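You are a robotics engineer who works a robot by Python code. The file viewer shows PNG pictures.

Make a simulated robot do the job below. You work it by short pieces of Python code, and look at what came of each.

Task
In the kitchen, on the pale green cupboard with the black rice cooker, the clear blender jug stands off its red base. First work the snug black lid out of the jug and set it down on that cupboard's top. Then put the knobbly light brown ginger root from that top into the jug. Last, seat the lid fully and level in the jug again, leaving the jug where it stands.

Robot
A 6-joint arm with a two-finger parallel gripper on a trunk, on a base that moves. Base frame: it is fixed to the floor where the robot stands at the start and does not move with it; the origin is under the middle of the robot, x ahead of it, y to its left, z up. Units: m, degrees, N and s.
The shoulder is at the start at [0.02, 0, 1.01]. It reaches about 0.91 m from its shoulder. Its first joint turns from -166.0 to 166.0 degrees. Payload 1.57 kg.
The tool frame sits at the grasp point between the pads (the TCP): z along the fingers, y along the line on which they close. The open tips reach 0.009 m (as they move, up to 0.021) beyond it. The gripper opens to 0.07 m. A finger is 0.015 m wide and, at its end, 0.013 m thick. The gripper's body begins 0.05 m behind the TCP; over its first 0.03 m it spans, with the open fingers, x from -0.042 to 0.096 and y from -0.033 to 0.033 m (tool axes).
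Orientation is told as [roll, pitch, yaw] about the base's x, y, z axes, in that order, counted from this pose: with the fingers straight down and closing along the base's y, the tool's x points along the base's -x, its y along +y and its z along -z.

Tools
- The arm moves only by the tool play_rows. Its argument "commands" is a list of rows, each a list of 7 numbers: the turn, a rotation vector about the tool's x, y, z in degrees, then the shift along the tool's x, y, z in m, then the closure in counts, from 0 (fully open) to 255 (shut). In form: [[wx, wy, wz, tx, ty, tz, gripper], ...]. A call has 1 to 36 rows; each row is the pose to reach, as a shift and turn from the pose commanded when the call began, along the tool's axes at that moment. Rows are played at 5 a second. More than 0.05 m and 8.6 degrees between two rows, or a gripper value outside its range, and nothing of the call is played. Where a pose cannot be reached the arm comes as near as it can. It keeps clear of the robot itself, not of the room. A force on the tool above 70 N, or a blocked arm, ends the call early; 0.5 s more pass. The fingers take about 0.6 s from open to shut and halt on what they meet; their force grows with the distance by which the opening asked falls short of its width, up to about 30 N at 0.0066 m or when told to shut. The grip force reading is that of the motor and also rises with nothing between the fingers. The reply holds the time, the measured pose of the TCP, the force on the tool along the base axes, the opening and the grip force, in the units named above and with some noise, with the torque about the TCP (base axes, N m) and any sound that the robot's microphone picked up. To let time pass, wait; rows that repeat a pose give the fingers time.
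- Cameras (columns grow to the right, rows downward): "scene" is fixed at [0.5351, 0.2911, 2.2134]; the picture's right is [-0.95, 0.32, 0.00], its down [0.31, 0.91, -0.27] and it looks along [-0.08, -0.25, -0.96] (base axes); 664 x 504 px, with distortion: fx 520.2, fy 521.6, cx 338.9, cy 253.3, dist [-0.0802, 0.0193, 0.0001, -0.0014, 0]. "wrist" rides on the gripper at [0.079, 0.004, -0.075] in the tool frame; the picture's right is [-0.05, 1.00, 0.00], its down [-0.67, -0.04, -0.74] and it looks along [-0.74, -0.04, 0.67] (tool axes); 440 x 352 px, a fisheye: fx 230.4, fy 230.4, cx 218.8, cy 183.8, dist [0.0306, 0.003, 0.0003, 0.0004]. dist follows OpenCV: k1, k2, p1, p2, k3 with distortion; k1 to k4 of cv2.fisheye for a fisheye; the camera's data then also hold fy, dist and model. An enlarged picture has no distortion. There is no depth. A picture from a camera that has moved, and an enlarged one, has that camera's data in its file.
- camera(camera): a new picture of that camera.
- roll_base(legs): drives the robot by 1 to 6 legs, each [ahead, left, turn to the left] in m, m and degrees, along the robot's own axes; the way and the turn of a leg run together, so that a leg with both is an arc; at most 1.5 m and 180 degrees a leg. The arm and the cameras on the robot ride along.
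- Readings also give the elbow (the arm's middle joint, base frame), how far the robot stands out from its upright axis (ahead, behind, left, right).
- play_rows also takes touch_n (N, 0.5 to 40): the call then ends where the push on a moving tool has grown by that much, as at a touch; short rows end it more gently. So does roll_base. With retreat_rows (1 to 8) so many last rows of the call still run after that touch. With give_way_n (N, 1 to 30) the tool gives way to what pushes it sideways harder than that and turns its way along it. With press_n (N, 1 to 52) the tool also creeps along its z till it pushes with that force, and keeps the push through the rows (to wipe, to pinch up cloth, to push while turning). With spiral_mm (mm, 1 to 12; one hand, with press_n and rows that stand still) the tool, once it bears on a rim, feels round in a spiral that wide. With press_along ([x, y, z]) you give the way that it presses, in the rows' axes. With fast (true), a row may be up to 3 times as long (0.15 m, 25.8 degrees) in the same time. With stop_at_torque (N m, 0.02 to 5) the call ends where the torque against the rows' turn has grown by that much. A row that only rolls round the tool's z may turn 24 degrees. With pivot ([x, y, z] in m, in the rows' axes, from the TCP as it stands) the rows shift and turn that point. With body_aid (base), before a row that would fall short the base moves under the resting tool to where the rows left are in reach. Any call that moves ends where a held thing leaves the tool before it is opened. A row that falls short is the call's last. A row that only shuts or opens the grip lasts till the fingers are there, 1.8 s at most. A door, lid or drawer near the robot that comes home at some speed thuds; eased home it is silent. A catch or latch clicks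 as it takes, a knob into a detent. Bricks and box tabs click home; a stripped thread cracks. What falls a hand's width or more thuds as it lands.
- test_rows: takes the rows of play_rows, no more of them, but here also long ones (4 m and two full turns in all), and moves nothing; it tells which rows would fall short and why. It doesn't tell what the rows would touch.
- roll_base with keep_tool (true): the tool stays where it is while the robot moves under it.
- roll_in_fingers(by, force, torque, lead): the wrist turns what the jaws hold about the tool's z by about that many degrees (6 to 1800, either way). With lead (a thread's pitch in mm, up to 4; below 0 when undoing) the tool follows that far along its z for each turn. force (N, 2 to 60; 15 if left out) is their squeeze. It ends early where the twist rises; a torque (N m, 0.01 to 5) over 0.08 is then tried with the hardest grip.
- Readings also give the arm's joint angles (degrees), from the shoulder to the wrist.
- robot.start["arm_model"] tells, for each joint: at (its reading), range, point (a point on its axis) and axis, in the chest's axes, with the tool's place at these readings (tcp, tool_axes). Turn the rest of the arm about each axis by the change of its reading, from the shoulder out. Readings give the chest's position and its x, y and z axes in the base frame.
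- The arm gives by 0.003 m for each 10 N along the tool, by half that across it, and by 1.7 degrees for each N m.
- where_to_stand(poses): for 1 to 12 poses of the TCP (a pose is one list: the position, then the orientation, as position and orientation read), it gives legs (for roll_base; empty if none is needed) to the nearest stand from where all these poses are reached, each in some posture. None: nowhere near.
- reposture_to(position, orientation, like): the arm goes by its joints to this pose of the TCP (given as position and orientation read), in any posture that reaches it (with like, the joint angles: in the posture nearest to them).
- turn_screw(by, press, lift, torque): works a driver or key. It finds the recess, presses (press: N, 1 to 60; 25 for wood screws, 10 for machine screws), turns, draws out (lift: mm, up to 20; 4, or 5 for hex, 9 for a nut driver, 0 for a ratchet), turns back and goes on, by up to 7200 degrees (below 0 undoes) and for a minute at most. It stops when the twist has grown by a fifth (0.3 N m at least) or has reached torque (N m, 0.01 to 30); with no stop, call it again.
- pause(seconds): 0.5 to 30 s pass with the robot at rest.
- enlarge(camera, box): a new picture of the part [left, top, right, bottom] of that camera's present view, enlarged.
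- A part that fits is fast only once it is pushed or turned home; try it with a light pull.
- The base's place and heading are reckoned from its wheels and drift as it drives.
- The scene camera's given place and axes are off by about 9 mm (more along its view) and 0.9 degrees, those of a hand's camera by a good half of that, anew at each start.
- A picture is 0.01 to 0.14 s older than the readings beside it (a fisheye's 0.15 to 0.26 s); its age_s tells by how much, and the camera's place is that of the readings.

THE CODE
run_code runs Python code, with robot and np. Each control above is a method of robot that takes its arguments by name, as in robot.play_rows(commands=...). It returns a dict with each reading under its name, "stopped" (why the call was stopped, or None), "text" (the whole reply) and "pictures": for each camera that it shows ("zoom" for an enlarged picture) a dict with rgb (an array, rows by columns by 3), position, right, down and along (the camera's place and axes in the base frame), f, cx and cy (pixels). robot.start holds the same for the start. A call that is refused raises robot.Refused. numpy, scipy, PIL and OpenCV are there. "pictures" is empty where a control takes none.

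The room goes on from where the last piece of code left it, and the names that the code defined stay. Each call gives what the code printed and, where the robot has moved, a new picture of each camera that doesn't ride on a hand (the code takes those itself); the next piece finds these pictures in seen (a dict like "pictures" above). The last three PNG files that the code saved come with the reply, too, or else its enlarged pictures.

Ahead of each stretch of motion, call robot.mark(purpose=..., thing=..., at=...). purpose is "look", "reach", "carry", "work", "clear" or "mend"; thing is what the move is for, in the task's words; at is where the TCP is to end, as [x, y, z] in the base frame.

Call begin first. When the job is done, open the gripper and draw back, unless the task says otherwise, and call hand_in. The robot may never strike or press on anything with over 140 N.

Request:
begin()

```text
The code runs in /workdir/runs/start0.
t: 0.0
position: [0.2857, -0.3144, 1.2868]
orientation: [-0.1, 0.1, -0.1]
wrist_force: [-0.4, -0.4, 0.2]
torque: [0.0, 0.01, -0.04]
finger_gap: 0.0695
finger_force: 0.1
joint angles: [49.9, 4.8, 0.0, 73.1, 0.1, 102.0, -49.8]
elbow: [0.0622, -0.0518, 1.3681]
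robot x, y, heading: [0.0016, 0.0026, 0.0]
stands out: [0.363, 0.363, 0.322, 0.369]
chest position: [0.0014, 0.0003, 1.0087]
chest axes: [[1.0, 0.0, -0.0006], [0.0, 1.0, 0.0003], [0.0006, -0.0003, 1.0]]
at 0 s; pictures: scene
```

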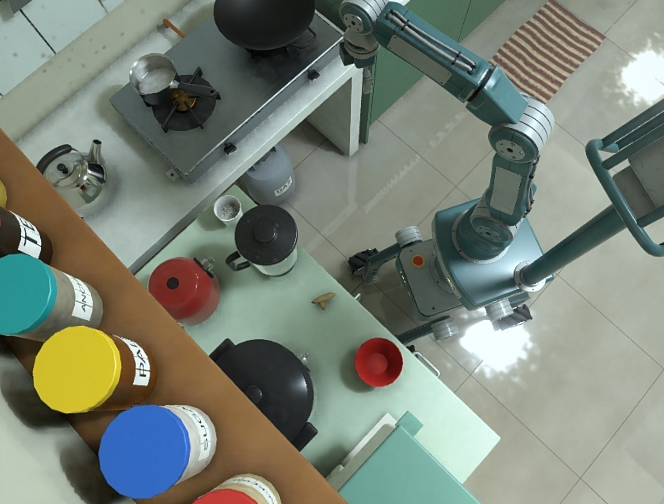

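```python
import numpy as np, cv2
from PIL import Image
print({k:v for k,v in robot.start.items() if k not in('pictures',)})
r=robot.camera(camera='wrist')
p=r['pictures']['wrist']; print({k:v for k,v in p.items() if k!='rgb'})
Image.fromarray(p['rgb']).resize((880,704)).save('w0.png')
r=robot.enlarge(camera='scene',box=[190,170,350,330])
z=r['pictures']['zoom']; print({k:v for k,v in z.items() if k!='rgb'}, z['rgb'].shape)
Image.fromarray(z['rgb']).save('z0.png')
r=robot.enlarge(camera='scene',box=[110,150,520,504])
Image.fromarray(r['pictures']['zoom']['rgb']).save('z1.png')
```

```text
{'stopped': None, 'text': 't: 0.0\nposition: [0.2857, -0.3144, 1.2868]\norientation: [-0.1, 0.1, -0.1]\nwrist_force: [-0.4, -0.4, 0.2]\ntorque: [0.0, 0.01, -0.04]\nfinger_gap: 0.0695\nfinger_force: 0.1\njoint angles: [49.9, 4.8, 0.0, 73.1, 0.1, 102.0, -49.8]\nelbow: [0.0622, -0.0518, 1.3681]\nrobot x, y, heading: [0.0016, 0.0026, 0.0]\nstands out: [0.363, 0.363, 0.322, 0.369]\nchest position: [0.0014, 0.0003, 1.0087]\nchest axes: [[1.0, 0.0, -0.0006], [0.0, 1.0, 0.0003], [0.0006, -0.0003, 1.0]]', 't': 0.0, 'position': [0.2857, -0.3144, 1.2868], 'orientation': [-0.1, 0.1, -0.1], 'wrist_force': [-0.4, -0.4, 0.2], 'torque': [0.0, 0.01, -0.04], 'finger_gap': 0.0695, 'finger_force': 0.1, 'joint angles': [49.9, 4.8, 0.0, 73.1, 0.1, 102.0, -49.8], 'elbow': [0.0622, -0.0518, 1.3681], 'robot x, y, heading': [0.0016, 0.0026, 0.0], 'stands out': [0.363, 0.363, 0.322, 0.369], 'chest position': [0.0014, 0.0003, 1.0087], 'chest axes': [[1.0, 0.0, -0.0006], [0.0, 1.0, 0.0003], [0.0006, -0.0003, 1.0]], 'arm_model': {'at': [49.9, 4.78, 0.0, 73.11, 0.08, 102.03, -49.85], 'range': [[-164.0, 164.0], [-84.0, 118.0], [0.0, 0.0], [2.0, 147.0], [-164.0, 164.0], [-115.0, 115.0], [-172.0, 172.0]], 'point': [[0.0195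, 0.0002, -0.1664], [0.0194, 0.0003, 0.0011], [0.0251, -0.0066, 0.1094], [0.063, -0.0517, 0.3589], [0.1299, -0.1312, 0.4202], [0.2831, -0.3132, 0.4714], [0.2833, -0.3132, 0.4014]], 'axis': [[0.0006, -0.0003, -1.0], [0.7649, 0.6441, 0.0003], [0.0, 0.0, 0.0], [0.7649, 0.6441, 0.0003], [0.6297, -0.7478, 0.2105], [0.7647, 0.6444, 0.0017], [0.0027, -0.0005, -1.0]], 'slides': [False, False, False, False, False, False, False], 'tcp': [0.2836, -0.3133, 0.2803], 'tool_axes': [[-1.0, 0.0006, -0.0027], [0.0006, 1.0, -0.0005], [0.0027, -0.0005, -1.0]]}}
{'position': array([ 0.2061, -0.3098,  1.3631]), 'right': array([ 5.320e-02,  9.986e-01, -6.000e-04]), 'down': array([ 0.6659, -0.035 ,  0.7453]), 'along': array([ 0.7442, -0.0401, -0.6668]), 'f': 230.4, 'cx': 218.8, 'cy': 183.8, 'fy': 230.4, 'dist': array([0.0306, 0.003 , 0.0003, 0.0004]), 'model': 'fisheye', 'age_s': 0.184}
{'position': array([0.5351, 0.2911, 2.2134]), 'right': array([-0.9477,  0.3191,  0.    ]), 'down': array([ 0.3077,  0.9137, -0.2654]), 'along': array([-0.0847, -0.2516, -0.9641]), 'f': 1632.1, 'cx': 549.7, 'cy': 262.5, 'age_s': 0.024} (504, 664, 3)
at 0 s; pictures: w0.png, z0.png, z1.png
```

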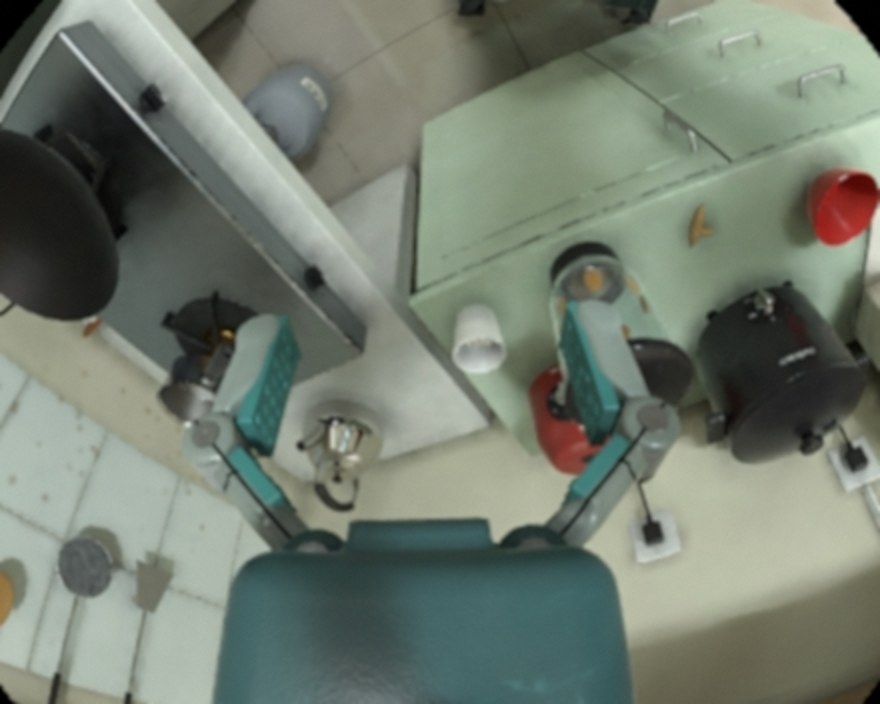

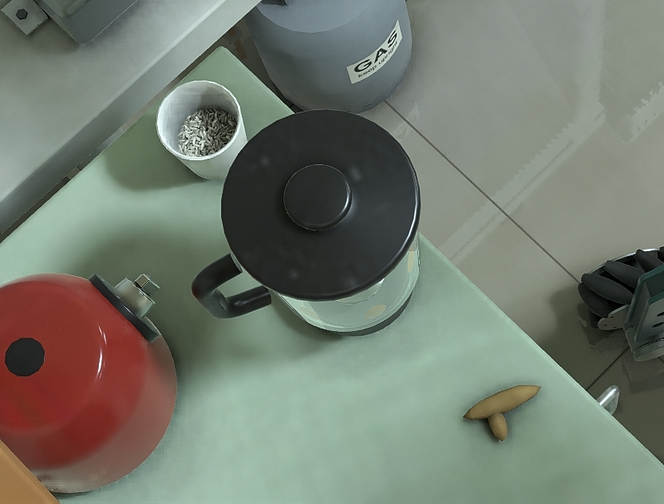

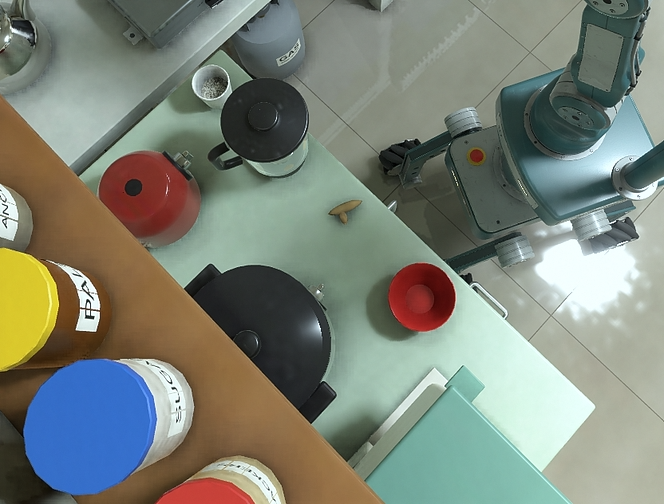

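```python
def ray(p,u,v):
    if 'dist' in p and p.get('dist') is not None:
        K=np.array([[p['f'],0,p['cx']],[0,p.get('fy',p['f']),p['cy']],[0,0,1.]])
        pt=np.array([[[u,v]]],float)
        if p.get('model')=='fisheye': x,y=cv2.fisheye.undistortPoints(pt,K,np.array(p['dist'],float))[0,0]
        else: x,y=cv2.undistortPoints(pt,K,np.array(p['dist'],float))[0,0]
    else: x,y=(u-p['cx'])/p['f'],(v-p['cy'])/p['f']
    d=x*np.array(p['right'])+y*np.array(p['down'])+np.array(p['along'])
    return np.array(p['position'],float),d/np.linalg.norm(d)
def onz(p,u,v,z):
    o,d=ray(p,u,v); return o+d*(z-o[2])/d[2]
def tri(*rs):
    A=np.zeros((3,3));b=np.zeros(3)
    for o,d in rs:
        M=np.eye(3)-np.outer(d,d);A+=M;b+=M@o
    x=np.linalg.solve(A,b)
    return x,[float(np.linalg.norm(np.cross(x-o,d))) for o,d in rs]
def proj(p,X):
    X=np.atleast_2d(X)-np.array(p['position'])
    c=np.stack([X@p['right'],X@p['down'],X@p['along']],1)
    if p.get('dist') is not None:
        K=np.array([[p['f'],0,p['cx']],[0,p.get('fy',p['f']),p['cy']],[0,0,1.]])
        if p.get('model')=='fisheye': return cv2.fisheye.projectPoints(c[None],np.zeros(3),np.zeros(3),K,np.array(p['dist'],float))[0][0]
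        return cv2.projectPoints(c,np.zeros(3),np.zeros(3),K,np.array(p['dist'],float))[0][:,0]
    return np.stack([p['f']*c[:,0]/c[:,2]+p['cx'],p['f']*c[:,1]/c[:,2]+p['cy']],1)
def zoom(cam,box,name=None):
    z=robot.enlarge(camera=cam,box=box)['pictures']['zoom']
    if name: Image.fromarray(z['rgb']).save(name)
    return z
W0=p
za=zoom('wrist',[200,90,380,234],'a.png'); print(za['rgb'].shape)
zb=zoom('scene',[222,195,310,283],'b.png')
zc=zoom('scene',[283,268,367,332],'c.png')
```

```text
(440, 440, 3)
at 0 s; pictures: a.png, b.png, c.png
```

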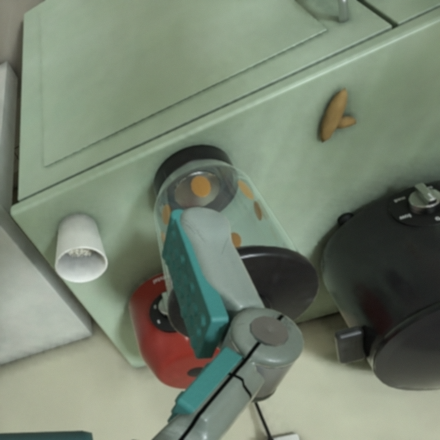

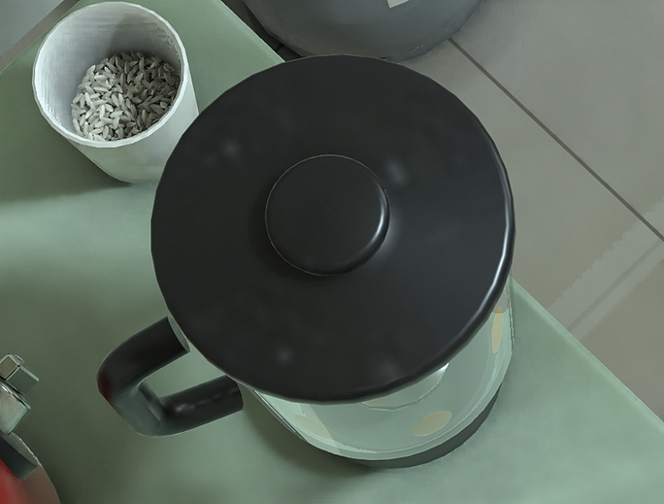

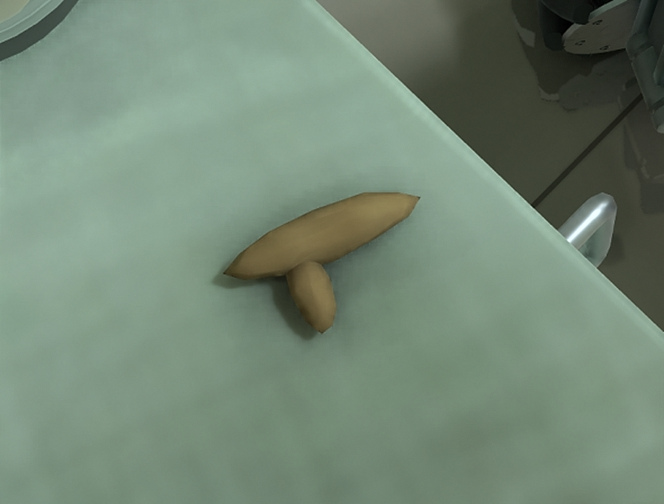

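```python
print('tipA',tri(ray(zc,420,198),ray(za,345,89)))
print('tipB',tri(ray(zc,224,273),ray(za,323,142)))
print('knob',tri(ray(zc,322,333),ray(za,357,122)))
print('cup rim',tri(ray(zb,110,74),ray(za,81,264)))
print('corner',tri(ray(z,222,46),ray(za,12,208)))
for h in (1.0,1.05,1.08,1.1,1.12):
    a=onz(zb,151,228,h);b=onz(zb,515,228,h);c=onz(zb,327,214,h); print(h,(a+b)/2,np.linalg.norm(a-b),c,np.linalg.norm(onz(zb,265,214,h)-onz(zb,389,214,h)))
    print(proj(za,(a+b)/2))
```

```text
tipA (array([0.46436098, 0.03261932, 0.85175355]), [0.008449416313371068, 0.008449416313371007])
tipB (array([0.53411856, 0.03565408, 0.85127455]), [0.007896078264845483, 0.007896078264845474])
knob (array([0.50904983, 0.06593394, 0.85051264]), [0.007407272975275684, 0.007407272975275581])
cup rim (array([ 0.66647528, -0.26801547,  0.92149651]), [0.010036009922974064, 0.010036009922973911])
corner (array([ 0.63473967, -0.36615822,  0.83418314]), [0.00842120453534374, 0.008421204535343967])
1.0 [ 0.58244287 -0.12694811  1.        ] 0.15533578074898935 [ 0.58309383 -0.13377937  1.        ] 0.05298582567047978
[[218.80520461 253.48724646]]
1.05 [ 0.58049203 -0.1097218   1.05      ] 0.14893493268779812 [ 0.58111617 -0.11627157  1.05      ] 0.05080246380833706
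[[248.36450745 285.42247967]]
1.08 [ 0.57932153 -0.09938602  1.08      ] 0.14509442385108334 [ 0.57992957 -0.10576689  1.08      ] 0.04949244669105137
[[268.29812451 306.95832959]]
1.1 [ 0.5785412  -0.09249549  1.1       ] 0.14253408462660686 [ 0.57913851 -0.09876376  1.1       ] 0.0486191019461943
[[282.64946761 322.46321113]]
1.12 [ 0.57776086 -0.08560497  1.12      ] 0.13997374540213042 [ 0.57834744 -0.09176064  1.12      ] 0.047745757201337134
[[297.94886583 338.99235096]]
at 0 s; pictures: none, as the robot has not moved
```

```python
S0=robot.start['pictures']['scene']
zs=zoom('scene',[110,150,520,504])
def plan(p,z,x0,x1,y0,y1,s=1000,grid=0.05):
    xs=np.arange(x1,x0,-1/s);ys=np.arange(y1,y0,-1/s)
    X,Y=np.meshgrid(xs,ys,indexing='ij')
    uv=proj(p,np.stack([X.ravel(),Y.ravel(),np.full(X.size,z)],1)).reshape(*X.shape,2).astype(np.float32)
    im=cv2.remap(np.ascontiguousarray(p['rgb']),uv[...,0],uv[...,1],cv2.INTER_CUBIC)
    for x in np.arange(np.ceil(x0/grid)*grid,x1,grid):
        i=int(round((x1-x)*s));cv2.line(im,(0,i),(im.shape[1],i),(255,255,0),1);cv2.putText(im,'%.2f'%x,(0,i-2),0,0.4,(255,0,255),1)
    for y in np.arange(np.ceil(y0/grid)*grid,y1,grid):
        j=int(round((y1-y)*s));cv2.line(im,(j,0),(j,im.shape[0]),(255,255,0),1);cv2.putText(im,'%.2f'%y,(j+1,12),0,0.4,(255,0,255),1)
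    return im
Image.fromarray(plan(zs,0.84,0.2,1.0,-0.5,0.5,900,0.1)).save('a.png')
for h in (1.4,1.5,1.6,1.7): print(h,onz(S0,0,128,h),onz(S0,345,504,h))
zh=zoom('scene',[320,0,420,110],'b.png')
print(proj(zh,[[0.2857,-0.3144,1.2868],[0.2845,-0.3129,1.48]]))
zw=zoom('wrist',[220,180,440,352],'c.png')
```

```text
1.4 [ 0.96752949 -0.33749686  1.4       ] [0.57544439 0.43945151 1.4       ]
1.5 [ 0.91436629 -0.2602167   1.5       ] [0.57048442 0.42121307 1.5       ]
1.6 [ 0.86120309 -0.18293653  1.6       ] [0.56552445 0.40297462 1.6       ]
1.7 [ 0.80803988 -0.10565637  1.7       ] [0.56056448 0.38473618 1.7       ]
[[283.68623782 312.27940731]
 [307.58650577   5.86200615]]
at 0 s; pictures: a.png, b.png, c.png
```

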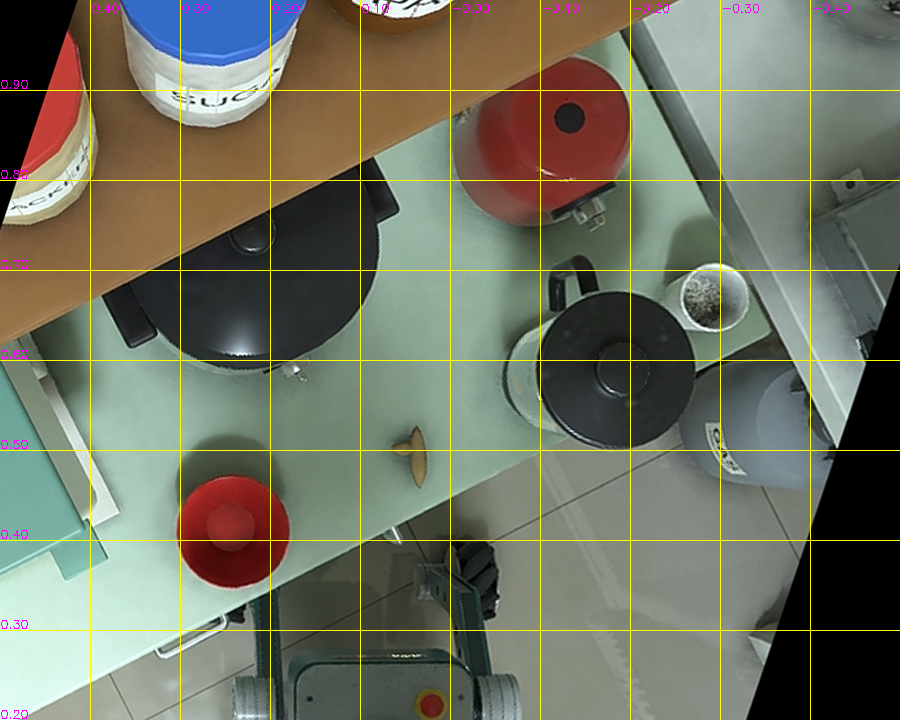

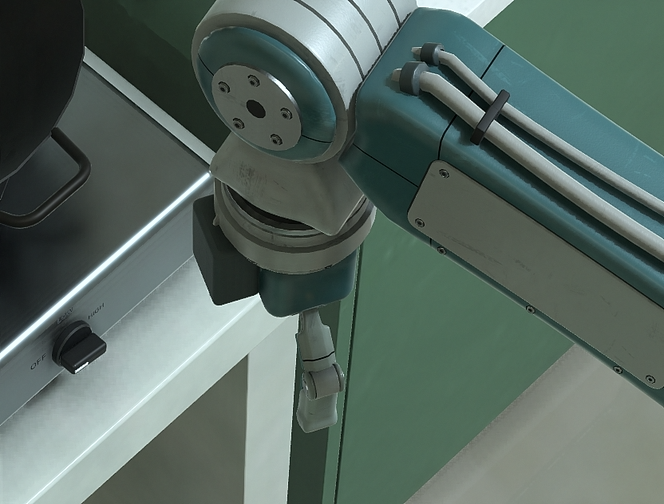

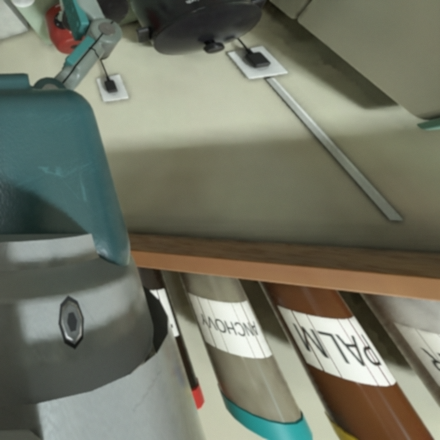

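```python
from scipy.spatial.transform import Rotation as Rot, Slerp
o1,d1=ray(zw,135,266);o2,d2=ray(zw,438,298);n=np.cross(d1,d2)
for uv in[(0,128),(345,504)]:
    o,d=ray(S0,*uv);print('shelf',o+d*((o1-o)@n)/(d@n))
R0=np.diag([-1.,1,-1])
def Rof(o): return Rot.from_euler('xyz',o,degrees=True).as_matrix()@R0
def oOf(R): return Rot.from_matrix(R@R0.T).as_euler('xyz',degrees=True)
cmd={'p':np.array(robot.start['position']),'R':Rof(robot.start['orientation']),'g':0}
def mkrows(poses):
    return [[*map(float,Rot.from_matrix(cmd['R'].T@R).as_rotvec(degrees=True)),*map(float,cmd['R'].T@(np.array(p)-cmd['p'])),int(round(g))] for p,R,g in poses]
def show(r):
    print({k:r.get(k) for k in('t','stopped','position','orientation','wrist_force','torque','finger_gap','finger_force')})
    for l in r['text'].split('\n'):
        if l.split(':')[0] not in('t','position','orientation','wrist_force','torque','finger_gap','finger_force','elbow','robot x, y, heading','stands out','chest position','chest axes'): print('  ',l)
def play(poses,quiet=False,**kw):
    r=robot.play_rows(commands=mkrows(poses),**kw)
    if r['stopped'] or any(k in kw for k in('press_n','give_way_n')):
        cmd.update(p=np.array(r['position']),R=Rof(r['orientation']),g=poses[-1][2])
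    else: cmd.update(p=np.array(poses[-1][0],float),R=poses[-1][1],g=poses[-1][2])
    if not quiet: show(r)
    return r
def path(pts,o=None,g=None,v=0.15,w=25,n=None,rnd=0.04,gspan=(0,1),ospan=(0,1)):
    P=[cmd['p']]+[np.array(q,float) for q in pts]
    D=[P[0]]
    for i in range(1,len(P)-1):
        a,b,c=P[i-1],P[i],P[i+1]
        la,lc=np.linalg.norm(a-b),np.linalg.norm(c-b)
        A=b+(a-b)/la*min(rnd,la/2);C=b+(c-b)/lc*min(rnd,lc/2)
        for t in np.linspace(0,1,12): D.append((1-t)**2*A+2*t*(1-t)*b+t*t*C)
    D.append(P[-1]);D=np.array(D)
    s=np.r_[0,np.cumsum(np.linalg.norm(np.diff(D,axis=0),axis=1)+1e-9)]
    R1=cmd['R'] if o is None else Rof(o)
    rv=Rot.from_matrix(R1@cmd['R'].T).as_rotvec()
    g1=cmd['g'] if g is None else g
    if n is None: n=int(max(2,np.ceil(s[-1]/v*5),np.ceil(np.degrees(np.linalg.norm(rv))/w*5)))
    out=[]
    for i in range(1,n+1):
        t=i/n;u=t*t*(3-2*t)
        ug=np.clip((u-gspan[0])/(gspan[1]-gspan[0]),0,1);uo=np.clip((u-ospan[0])/(ospan[1]-ospan[0]),0,1)
        out.append((np.array([np.interp(u*s[-1],s,D[:,k]) for k in range(3)]),Rot.from_rotvec(rv*uo).as_matrix()@cmd['R'],cmd['g']+(g1-cmd['g'])*ug))
    return out
def wr(name=None,k=2):
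    p=robot.camera(camera='wrist')['pictures']['wrist']
    if name: Image.fromarray(p['rgb']).resize((440*k,352*k),Image.BICUBIC).save(name)
    return p
print(robot.test_rows(commands=mkrows([([0.58,-0.12,1.15],Rof([0,0,10]),0),([0.58,-0.12,1.05],Rof([0,0,10]),0),([0.65,0.02,0.88],Rof([0,0,10]),0),([0.5,0.03,0.85],Rof([0,0,0]),0)]))['text'])
robot.mark(purpose='reach',thing='black lid',at=[0.58,-0.12,1.065])
r=play(path([[0.48,-0.155,1.16]],o=[0,0,10]))
print(r['pictures'].keys())
W1=wr('a.png')
z1=zoom('wrist',[130,60,310,240],'b.png')
```

```text
shelf [ 0.92523083 -0.27600982  1.4795638 ]
shelf [0.57223489 0.42764978 1.46470797]
every row is in reach
{'t': 3.3, 'stopped': None, 'position': [0.4814, -0.154, 1.1637], 'orientation': [-0.1, -0.2, 9.9], 'wrist_force': [-0.6, -0.7, 0.7], 'torque': [0.0, 0.02, 0.05], 'finger_gap': 0.0695, 'finger_force': 0.1}
   joint angles: [18.6, 13.9, 0.0, 81.5, 0.1, 84.2, -28.5]
   joints allow a turn about the tool's z of: [200.0, -140.0]
dict_keys([])
at 3 s; pictures: scene, a.png, b.png
```

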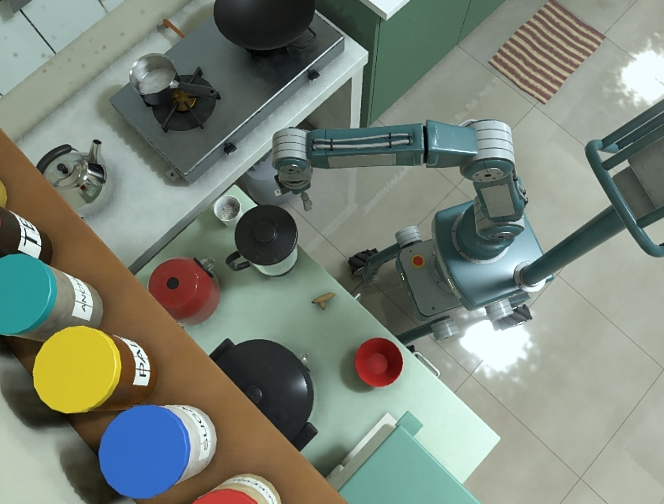

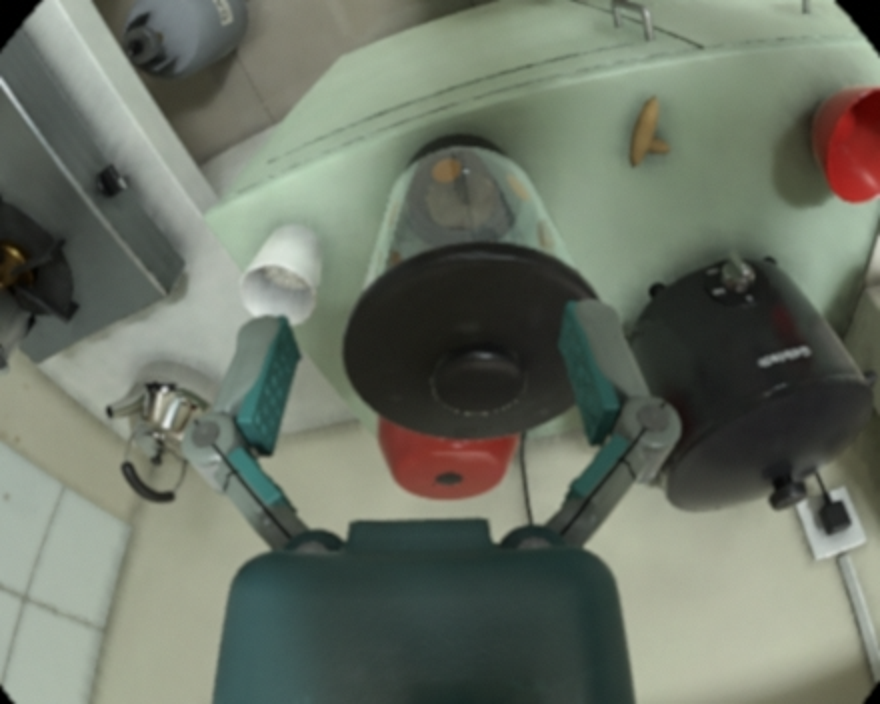

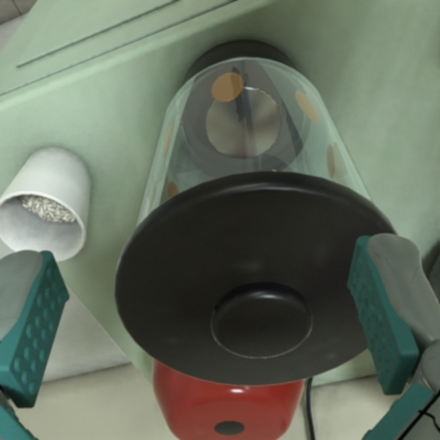

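```python
def sv(z,name,k=2,gam=1.0):
    a=(255*(z['rgb']/255.)**gam).astype(np.uint8)
    Image.fromarray(a).resize((a.shape[1]*k,a.shape[0]*k),Image.BICUBIC).save(name)
z1k=zoom('wrist',[165,105,315,225]);sv(z1k,'a.png',2,0.55)
z1g=zoom('wrist',[285,30,365,94]);sv(z1g,'b.png',2)
zs1=zoom('scene',[200,120,350,290],'c.png')
print(z1k['rgb'].shape,z1g['rgb'].shape)
```

```text
(440, 440, 3) (440, 440, 3)
at 3 s; pictures: a.png, b.png, c.png
```

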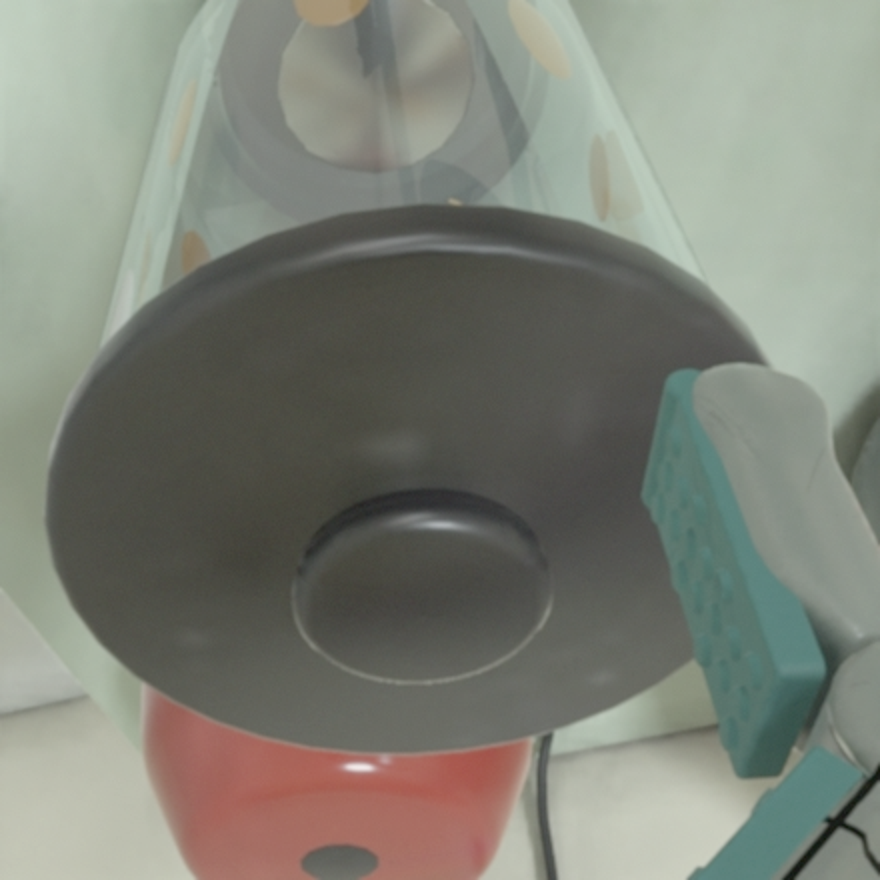

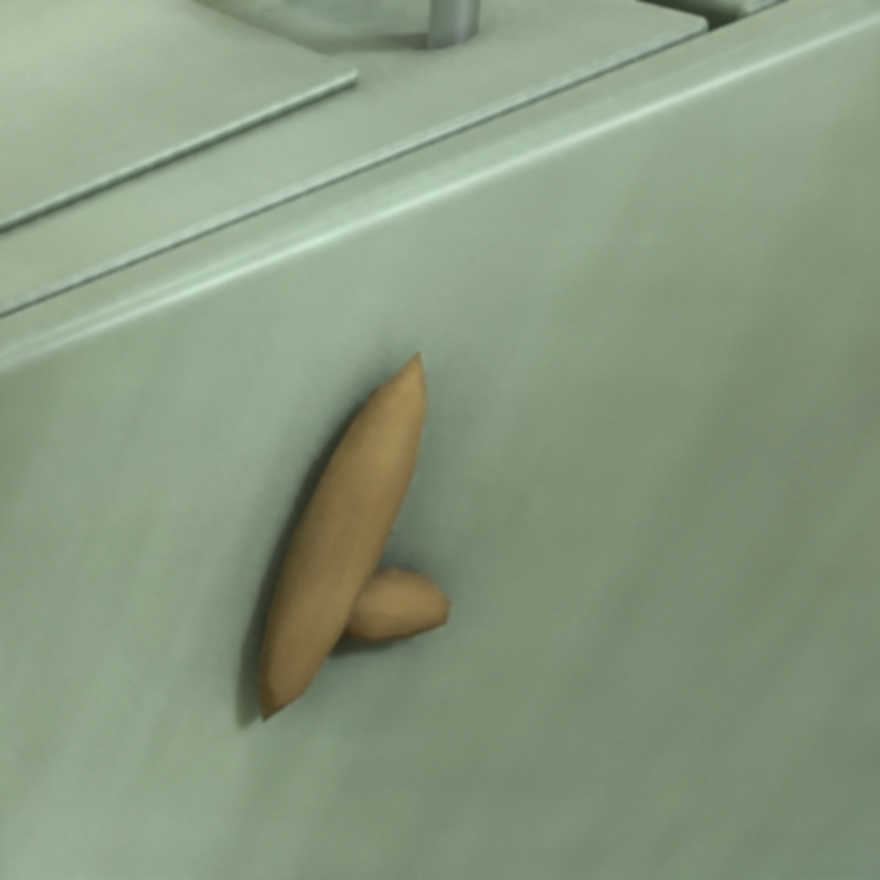

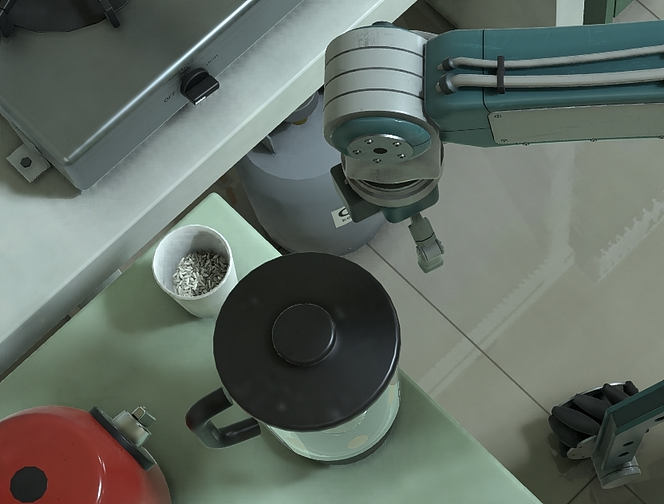

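```python
from scipy.optimize import least_squares
for q in (W0,za,zw): q['Rt']=Rof([0,0,0])
for q in (W1,z1,z1k,z1g): q['Rt']=Rof([0,0,10])
E=np.zeros(12)
def cor(p,e=None):
    e=E if e is None else e
    q=dict(p)
    if 'Rt' in p: dp=p['Rt']@e[6:9];dR=Rot.from_rotvec(p['Rt']@e[9:12]).as_matrix()
    else: dp=e[:3];dR=Rot.from_rotvec(e[3:6]).as_matrix()
    q['position']=np.array(p['position'])+dp
    for k in('right','down','along'): q[k]=dR@np.array(p[k])
    return q
h2=lambda L:[((u-0.5)/2,(v-0.5)/2) for u,v in L]
PTS={'A':[(zc,420,198),(za,345,89),(z1g,209,175.5)],
     'B':[(zc,224,273),(za,323,142),(z1g,132,360.5)],
     'C':[(zc,322,333),(za,357,122),(z1g,225.5,303)],
     'cup':[(zb,110,74),(za,81,264),(z1,41,228)],
     'hub':[(z,25,356.5),(z1k,169.7,431)]}
CIR={'lid':([0.58,-0.12,1.05,0.074],[(zb,[(151,235),(163,167),(200,112),(285,62),(340,55),(400,65),(470,111),(505,175),(160,295),(210,363)]),
        (z1k,h2([(46,510),(55,570),(100,645),(150,689),(230,727),(310,747),(400,753),(480,748),(560,731),(640,697),(690,661)])),
        (za,[(318,280),(311,302),(298,317),(168,312)])]),
     'knob':([0.58,-0.12,1.07,0.025],[(zb,[(265,214),(327,154),(389,214),(283,172),(371,172),(283,257),(327,276)]),
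        (z1k,h2([(292,595),(305,633),(350,669),(415,684),(480,673),(530,640),(553,592)]))])}
EXTRA=[]
def bundle():
    global E
    names=list(PTS);cn=list(CIR)
    x0=np.r_[E,np.concatenate([tri(*[ray(cor(p),u,v) for p,u,v in PTS[n]])[0] for n in names]),np.concatenate([CIR[n][0] for n in cn])]
    sig=np.r_[.006,.006,.012,[np.radians(.6)]*3,[.003]*3,[np.radians(.35)]*3]
    def f(x):
        e=x[:12];res=list(e/sig)
        for i,n in enumerate(names):
            X=x[12+3*i:15+3*i]
            for p,u,v in PTS[n]:
                o,d=ray(cor(p,e),u,v);L=np.linalg.norm(X-o)
                res+=list(np.cross(X-o,d)/((0.0005+0.003*L) if 'Rt' in p else 0.0007))
        b=12+3*len(names)
        for i,n in enumerate(cn):
            c=x[b+4*i:b+4*i+4]
            for p,uv in CIR[n][1]:
                q=cor(p,e)
                for u,v in uv:
                    X=onz(q,u,v,c[2]);L=np.linalg.norm(X-q['position'])
                    res.append((np.linalg.norm(X[:2]-c[:2])-c[3])/((0.0005+0.005*L) if 'Rt' in p else 0.001))
        for g in EXTRA: res+=list(g(e))
        return np.array(res)
    s=least_squares(f,x0,x_scale=0.01);x=s.x;E=x[:12].copy()
    sd=np.sqrt(np.diag(np.linalg.inv(s.jac.T@s.jac)))
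    print('cost',s.cost,'E',E[:3].round(4),np.degrees(E[3:6]).round(2),E[6:9].round(4),np.degrees(E[9:]).round(2))
    out={}
    for i,n in enumerate(names): out[n]=x[12+3*i:15+3*i];print(n,out[n].round(4),sd[12+3*i:15+3*i].round(4))
    b=12+3*len(names)
    for i,n in enumerate(cn): out[n]=x[b+4*i:b+4*i+4];print(n,out[n].round(4),sd[b+4*i:b+4*i+4].round(4))
    return out
G=bundle()
zf=zoom('wrist',[85,130,345,290]);zf['Rt']=W1['Rt'];sv(zf,'a.png',3)
zg=zoom('scene',[265,160,349,224],'b.png')
```

```text
cost 5.404926969247166 E [ 0.0009 -0.0024  0.0065] [-0.43 -0.22 -0.11] [0.0008 0.0009 0.0004] [-0.38 -0.17 -0.23]
A [0.4635 0.0261 0.8663] [0.0036 0.0036 0.0061]
B [0.5336 0.0292 0.8663] [0.0038 0.0036 0.0061]
C [0.5085 0.0588 0.8647] [0.0037 0.0036 0.0061]
cup [ 0.6667 -0.2712  0.9313] [0.0047 0.004  0.0058]
hub [ 0.8349 -0.0953  1.0088] [0.0052 0.0037 0.0053]
lid [ 0.5851 -0.1179  1.0731  0.0734] [0.0037 0.0031 0.0039 0.0007]
knob [ 0.5846 -0.1178  1.0868  0.0251] [0.0036 0.0031 0.0038 0.0004]
at 3 s; pictures: a.png, b.png
```

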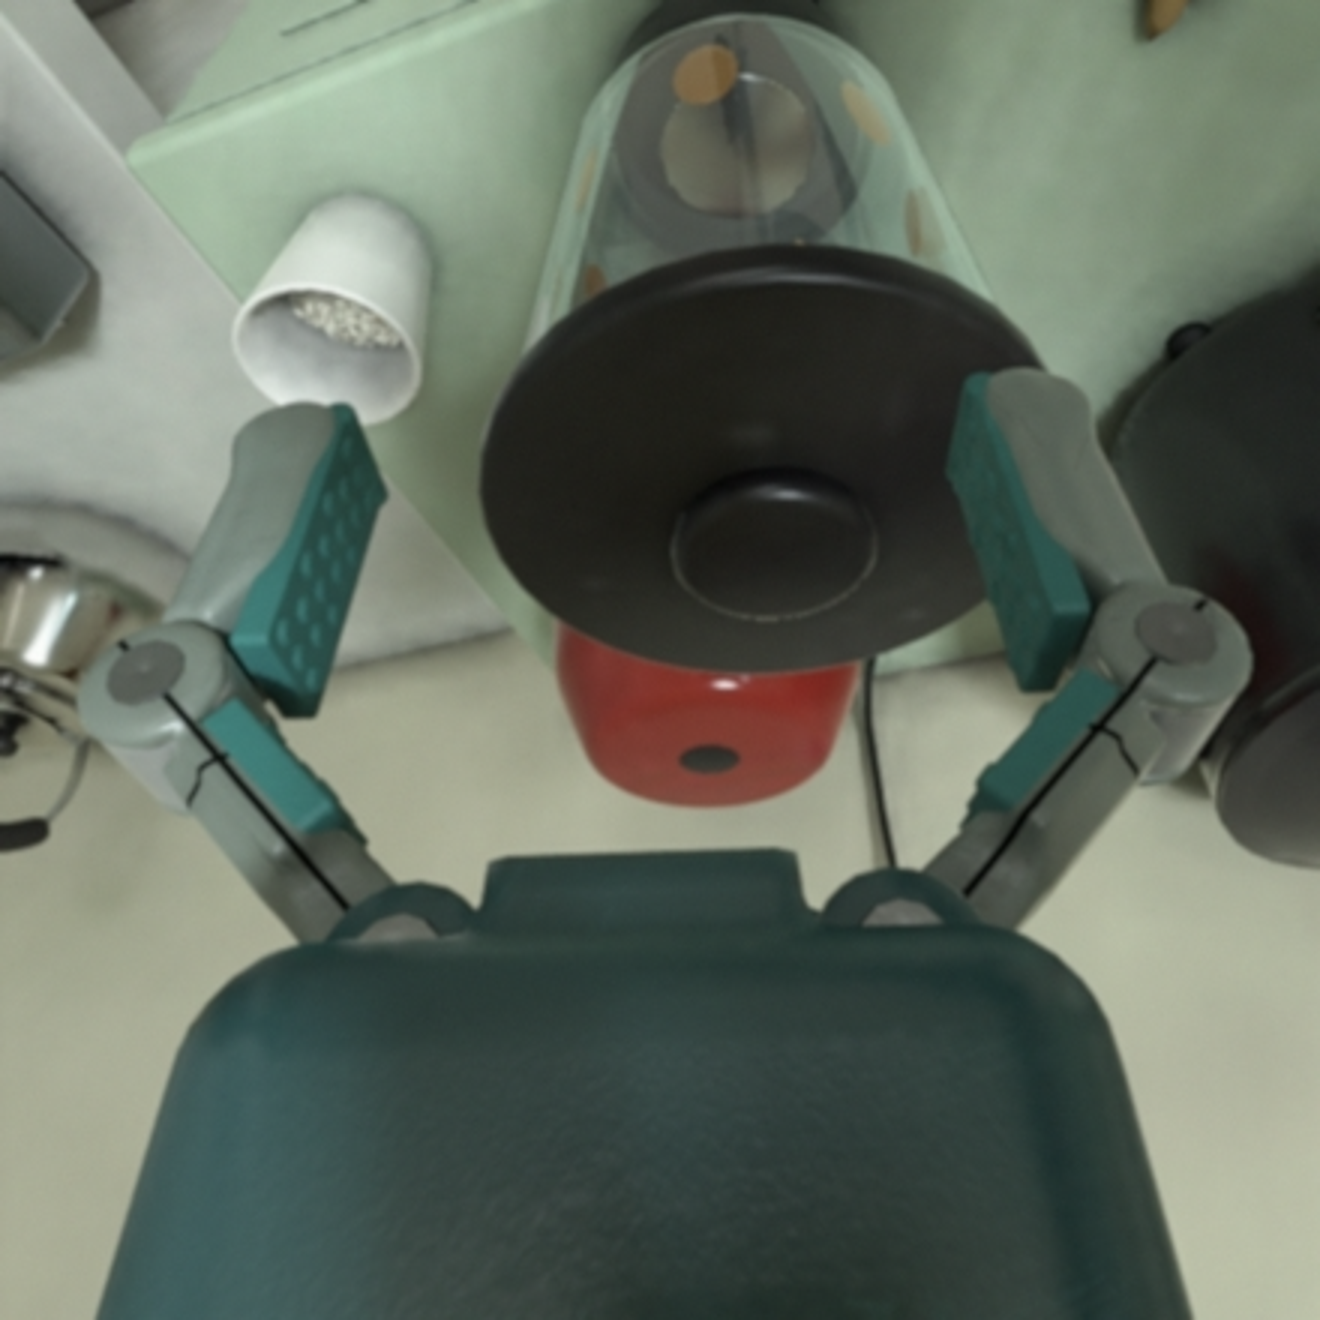

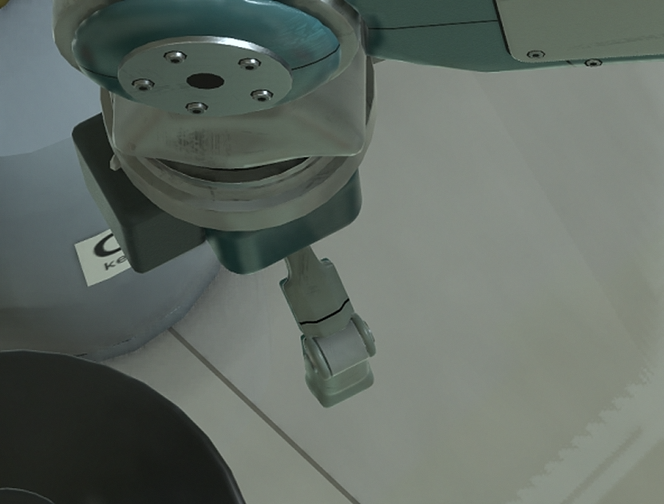

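```python
robot.mark(purpose='reach',thing='black lid',at=[0.585,-0.118,1.093])
r=play(path([[0.575,-0.121,1.145],[0.585,-0.118,1.122]],o=[0,0,10],v=0.1))
def wz(box,name=None,k=2,gam=1.0):
    q=zoom('wrist',box);q['Rt']=cmd['R'].copy()
    if name: sv(q,name,k,gam)
    return q
W2=wr('a.png');W2['Rt']=cmd['R'].copy()
z2=wz([105,30,325,250],'b.png',2,0.55)
print(W2['position'],z2['position'],W1['position'],z1k['position'],z1['position'])
```

```text
{'t': 5.0, 'stopped': None, 'position': [0.5838, -0.1182, 1.1258], 'orientation': [-0.1, -0.1, 9.9], 'wrist_force': [0.2, 0.1, 1.0], 'torque': [-0.01, 0.0, 0.02], 'finger_gap': 0.0695, 'finger_force': 0.1}
   joint angles: [11.8, 30.0, 0.0, 63.8, 0.0, 85.9, -21.8]
   joints allow a turn about the tool's z of: [190.0, -150.0]
[ 0.5053 -0.1279  1.2025] [ 0.5053 -0.1279  1.2025] [ 0.4022 -0.1642  1.2394] [ 0.4022 -0.1642  1.2394] [ 0.4022 -0.1642  1.2394]
at 5 s; pictures: scene, a.png, b.png
```

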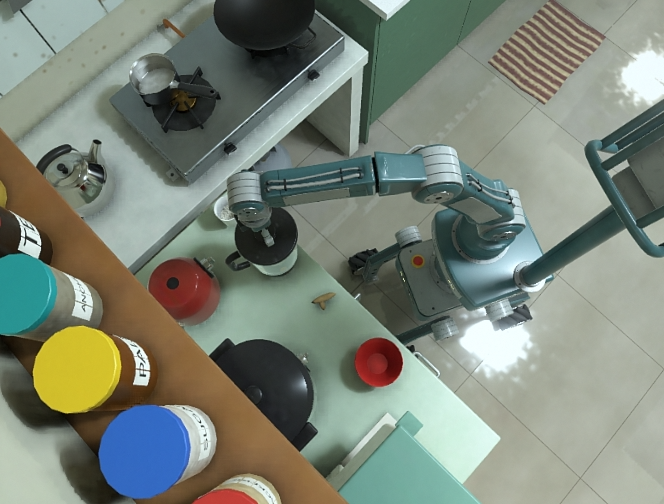

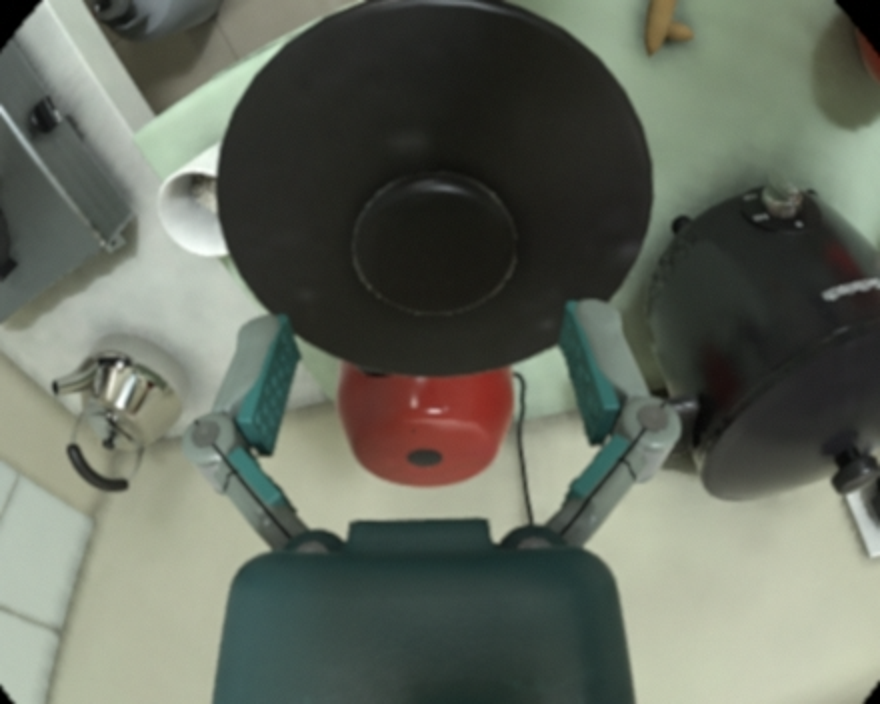

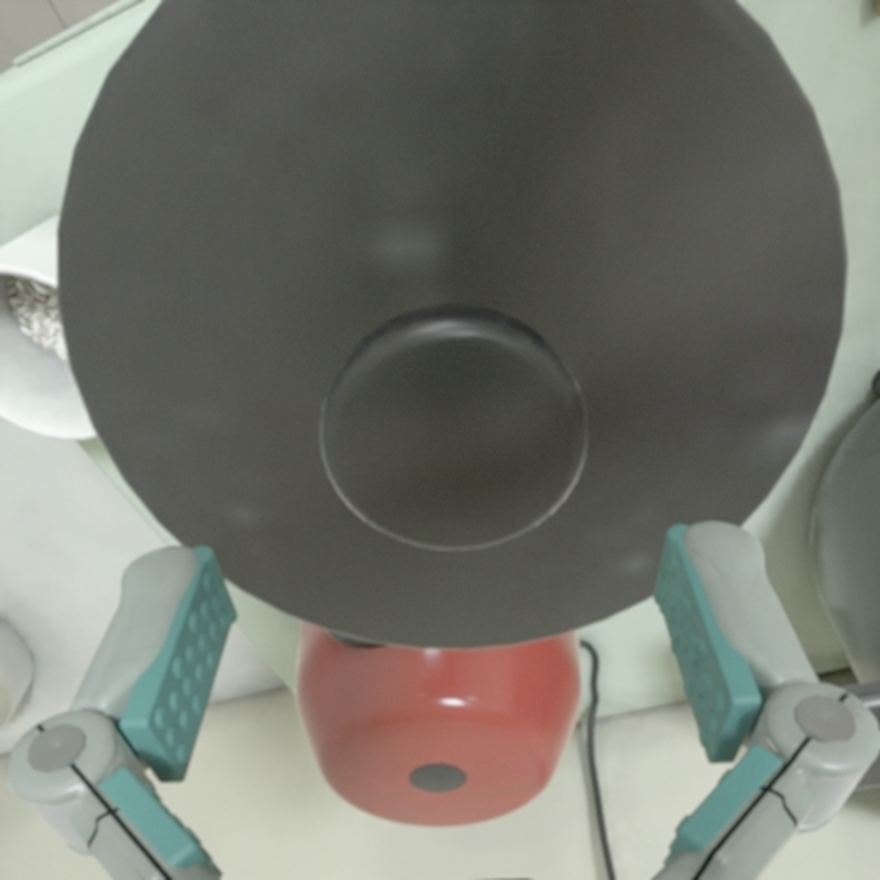

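```python
cmd['p']=cmd['p']+np.array([0,0.0004,0.0035])
CIR['lid'][1].append((z2,h2([(58,290),(72,385),(105,458),(160,527),(260,602),(350,636),(450,648),(550,637),(640,602),(770,495),(825,400),(846,290)])))
CIR['knob'][1].append((z2,h2([(320,435),(335,487),(385,533),(455,550),(525,532),(574,483),(589,428)])))
PTS['hub'].append((z2,218.7,388.5))
PTS['B'].append((W2,325,27.3));PTS['C'].append((W2,346.5,17.3))
# finger symmetry in the wrist picture
pairs=[((57,748),(824,718)),((183,779),(712,759)),((236,617),(655,594)),((212,549),(671,528))]
def sym(e):
    q=cor(z2,e);Rt=z2['Rt'];tcp=np.array(z2['position'])-Rt@np.array([0.079,0.004,-0.075])
    out=[]
    for i,(a,b) in enumerate(pairs):
        (o,d1),(_,d2)=[ray(q,*h2([k])[0]) for k in(a,b)]
        o=Rt.T@(o-tcp);d1=Rt.T@d1;d2=Rt.T@d2;M=np.array([1,-1,1])
        X,rs=tri((o*M,d1*M),(o,d2))
        p1=o+d1*(-0.03475-o[1])/d1[1];p2=o+d2*(0.03475-o[1])/d2[1]
        if i>0: out+=list((p1*M-p2)[[0,2]]/0.003)
        if VERB: print(p1.round(4),p2.round(4))
    return out
VERB=True;sym(E);VERB=False
EXTRA[:]=[sym]
G=bundle();VERB=True;sym(E);VERB=False
# near lower edge of knob
for q,uv in((z2,(452,305)),(z1k,(425,489))):
    o,d=ray(cor(q),*h2([uv])[0])
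    for h in(1.072,1.076,1.08,1.084): print(h,np.linalg.norm((o+d*(h-o[2])/d[2])[:2]-G['knob'][:2]).round(4),end='; ')
    print()
zg=zoom('scene',[222,190,322,280],'b.png')
```

```text
[ 0.0244 -0.0348 -0.0379] [ 0.0248  0.0348 -0.0376]
[-0.0017 -0.0348 -0.0261] [-0.006   0.0348 -0.0229]
[-0.0044 -0.0348  0.005 ] [-0.0119  0.0348  0.0138]
[ 0.0092 -0.0348  0.0061] [0.0036 0.0348 0.013 ]
cost 7.917754654302448 E [ 0.0007 -0.0034  0.0026] [-0.4  -0.11 -0.12] [0.0006 0.002  0.0002] [-0.52  0.1  -0.23]
A [0.461  0.0271 0.8681] [0.0031 0.0018 0.005 ]
B [0.5307 0.0302 0.8679] [0.0031 0.0017 0.0049]
C [0.5058 0.0595 0.8659] [0.003  0.0019 0.0049]
cup [ 0.6634 -0.2691  0.9317] [0.0037 0.0017 0.0048]
hub [ 0.8311 -0.0942  1.0087] [0.0039 0.0015 0.0043]
lid [ 0.5824 -0.1167  1.0733  0.0731] [0.0029 0.0008 0.0034 0.0006]
knob [ 0.582  -0.1164  1.0872  0.0249] [0.0029 0.0008 0.0034 0.0004]
[ 0.0226 -0.0348 -0.0367] [ 0.027   0.0348 -0.0392]
[-0.0043 -0.0348 -0.0243] [-0.0024  0.0348 -0.025 ]
[-0.0071 -0.0348  0.0079] [-0.0077  0.0348  0.0099]
[ 0.0069 -0.0348  0.0091] [0.0072 0.0348 0.0091]
1.072 0.0199; 1.076 0.0217; 1.08 0.0235; 1.084 0.0253; 
1.072 0.0161; 1.076 0.0201; 1.08 0.0242; 1.084 0.0282;
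at 5 s; pictures: b.png
```

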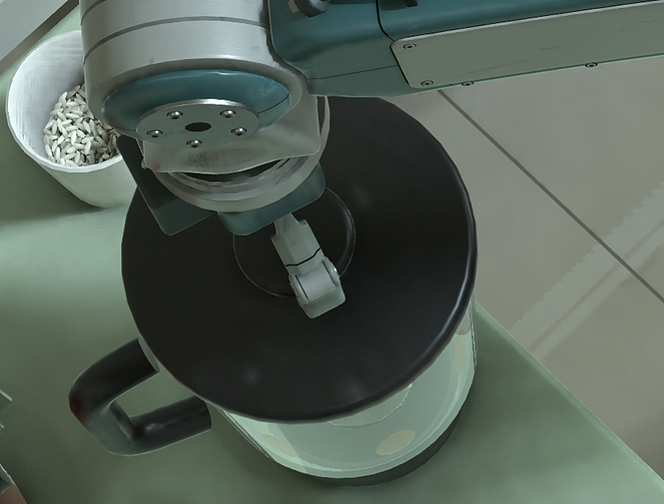

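```python
JX,JY=0.5822,-0.1165
robot.mark(purpose='reach',thing='black lid',at=[JX,JY,1.0925])
ps=path([[JX,JY,1.0925]],n=5)
ps+=[(ps[-1][0],ps[-1][1],130)]
r=play(ps)
W3=wr('a.png');W3['Rt']=cmd['R'].copy()
z3=wz([125,100,305,250],'b.png',2,0.55)
zJ0=zoom('scene',[222,190,322,280],'c.png')
```

```text
{'t': 7.0, 'stopped': None, 'position': [0.5818, -0.1158, 1.094], 'orientation': [-0.2, -0.2, 9.9], 'wrist_force': [-0.5, 0.2, 2.4], 'torque': [0.0, -0.03, -0.04], 'finger_gap': 0.0519, 'finger_force': 29.8}
   joint angles: [11.7, 29.4, 0.0, 69.9, 0.0, 80.4, -21.7]
   joints allow a turn about the tool's z of: [190.0, -150.0]
at 7 s; pictures: scene, a.png, b.png, c.png
```

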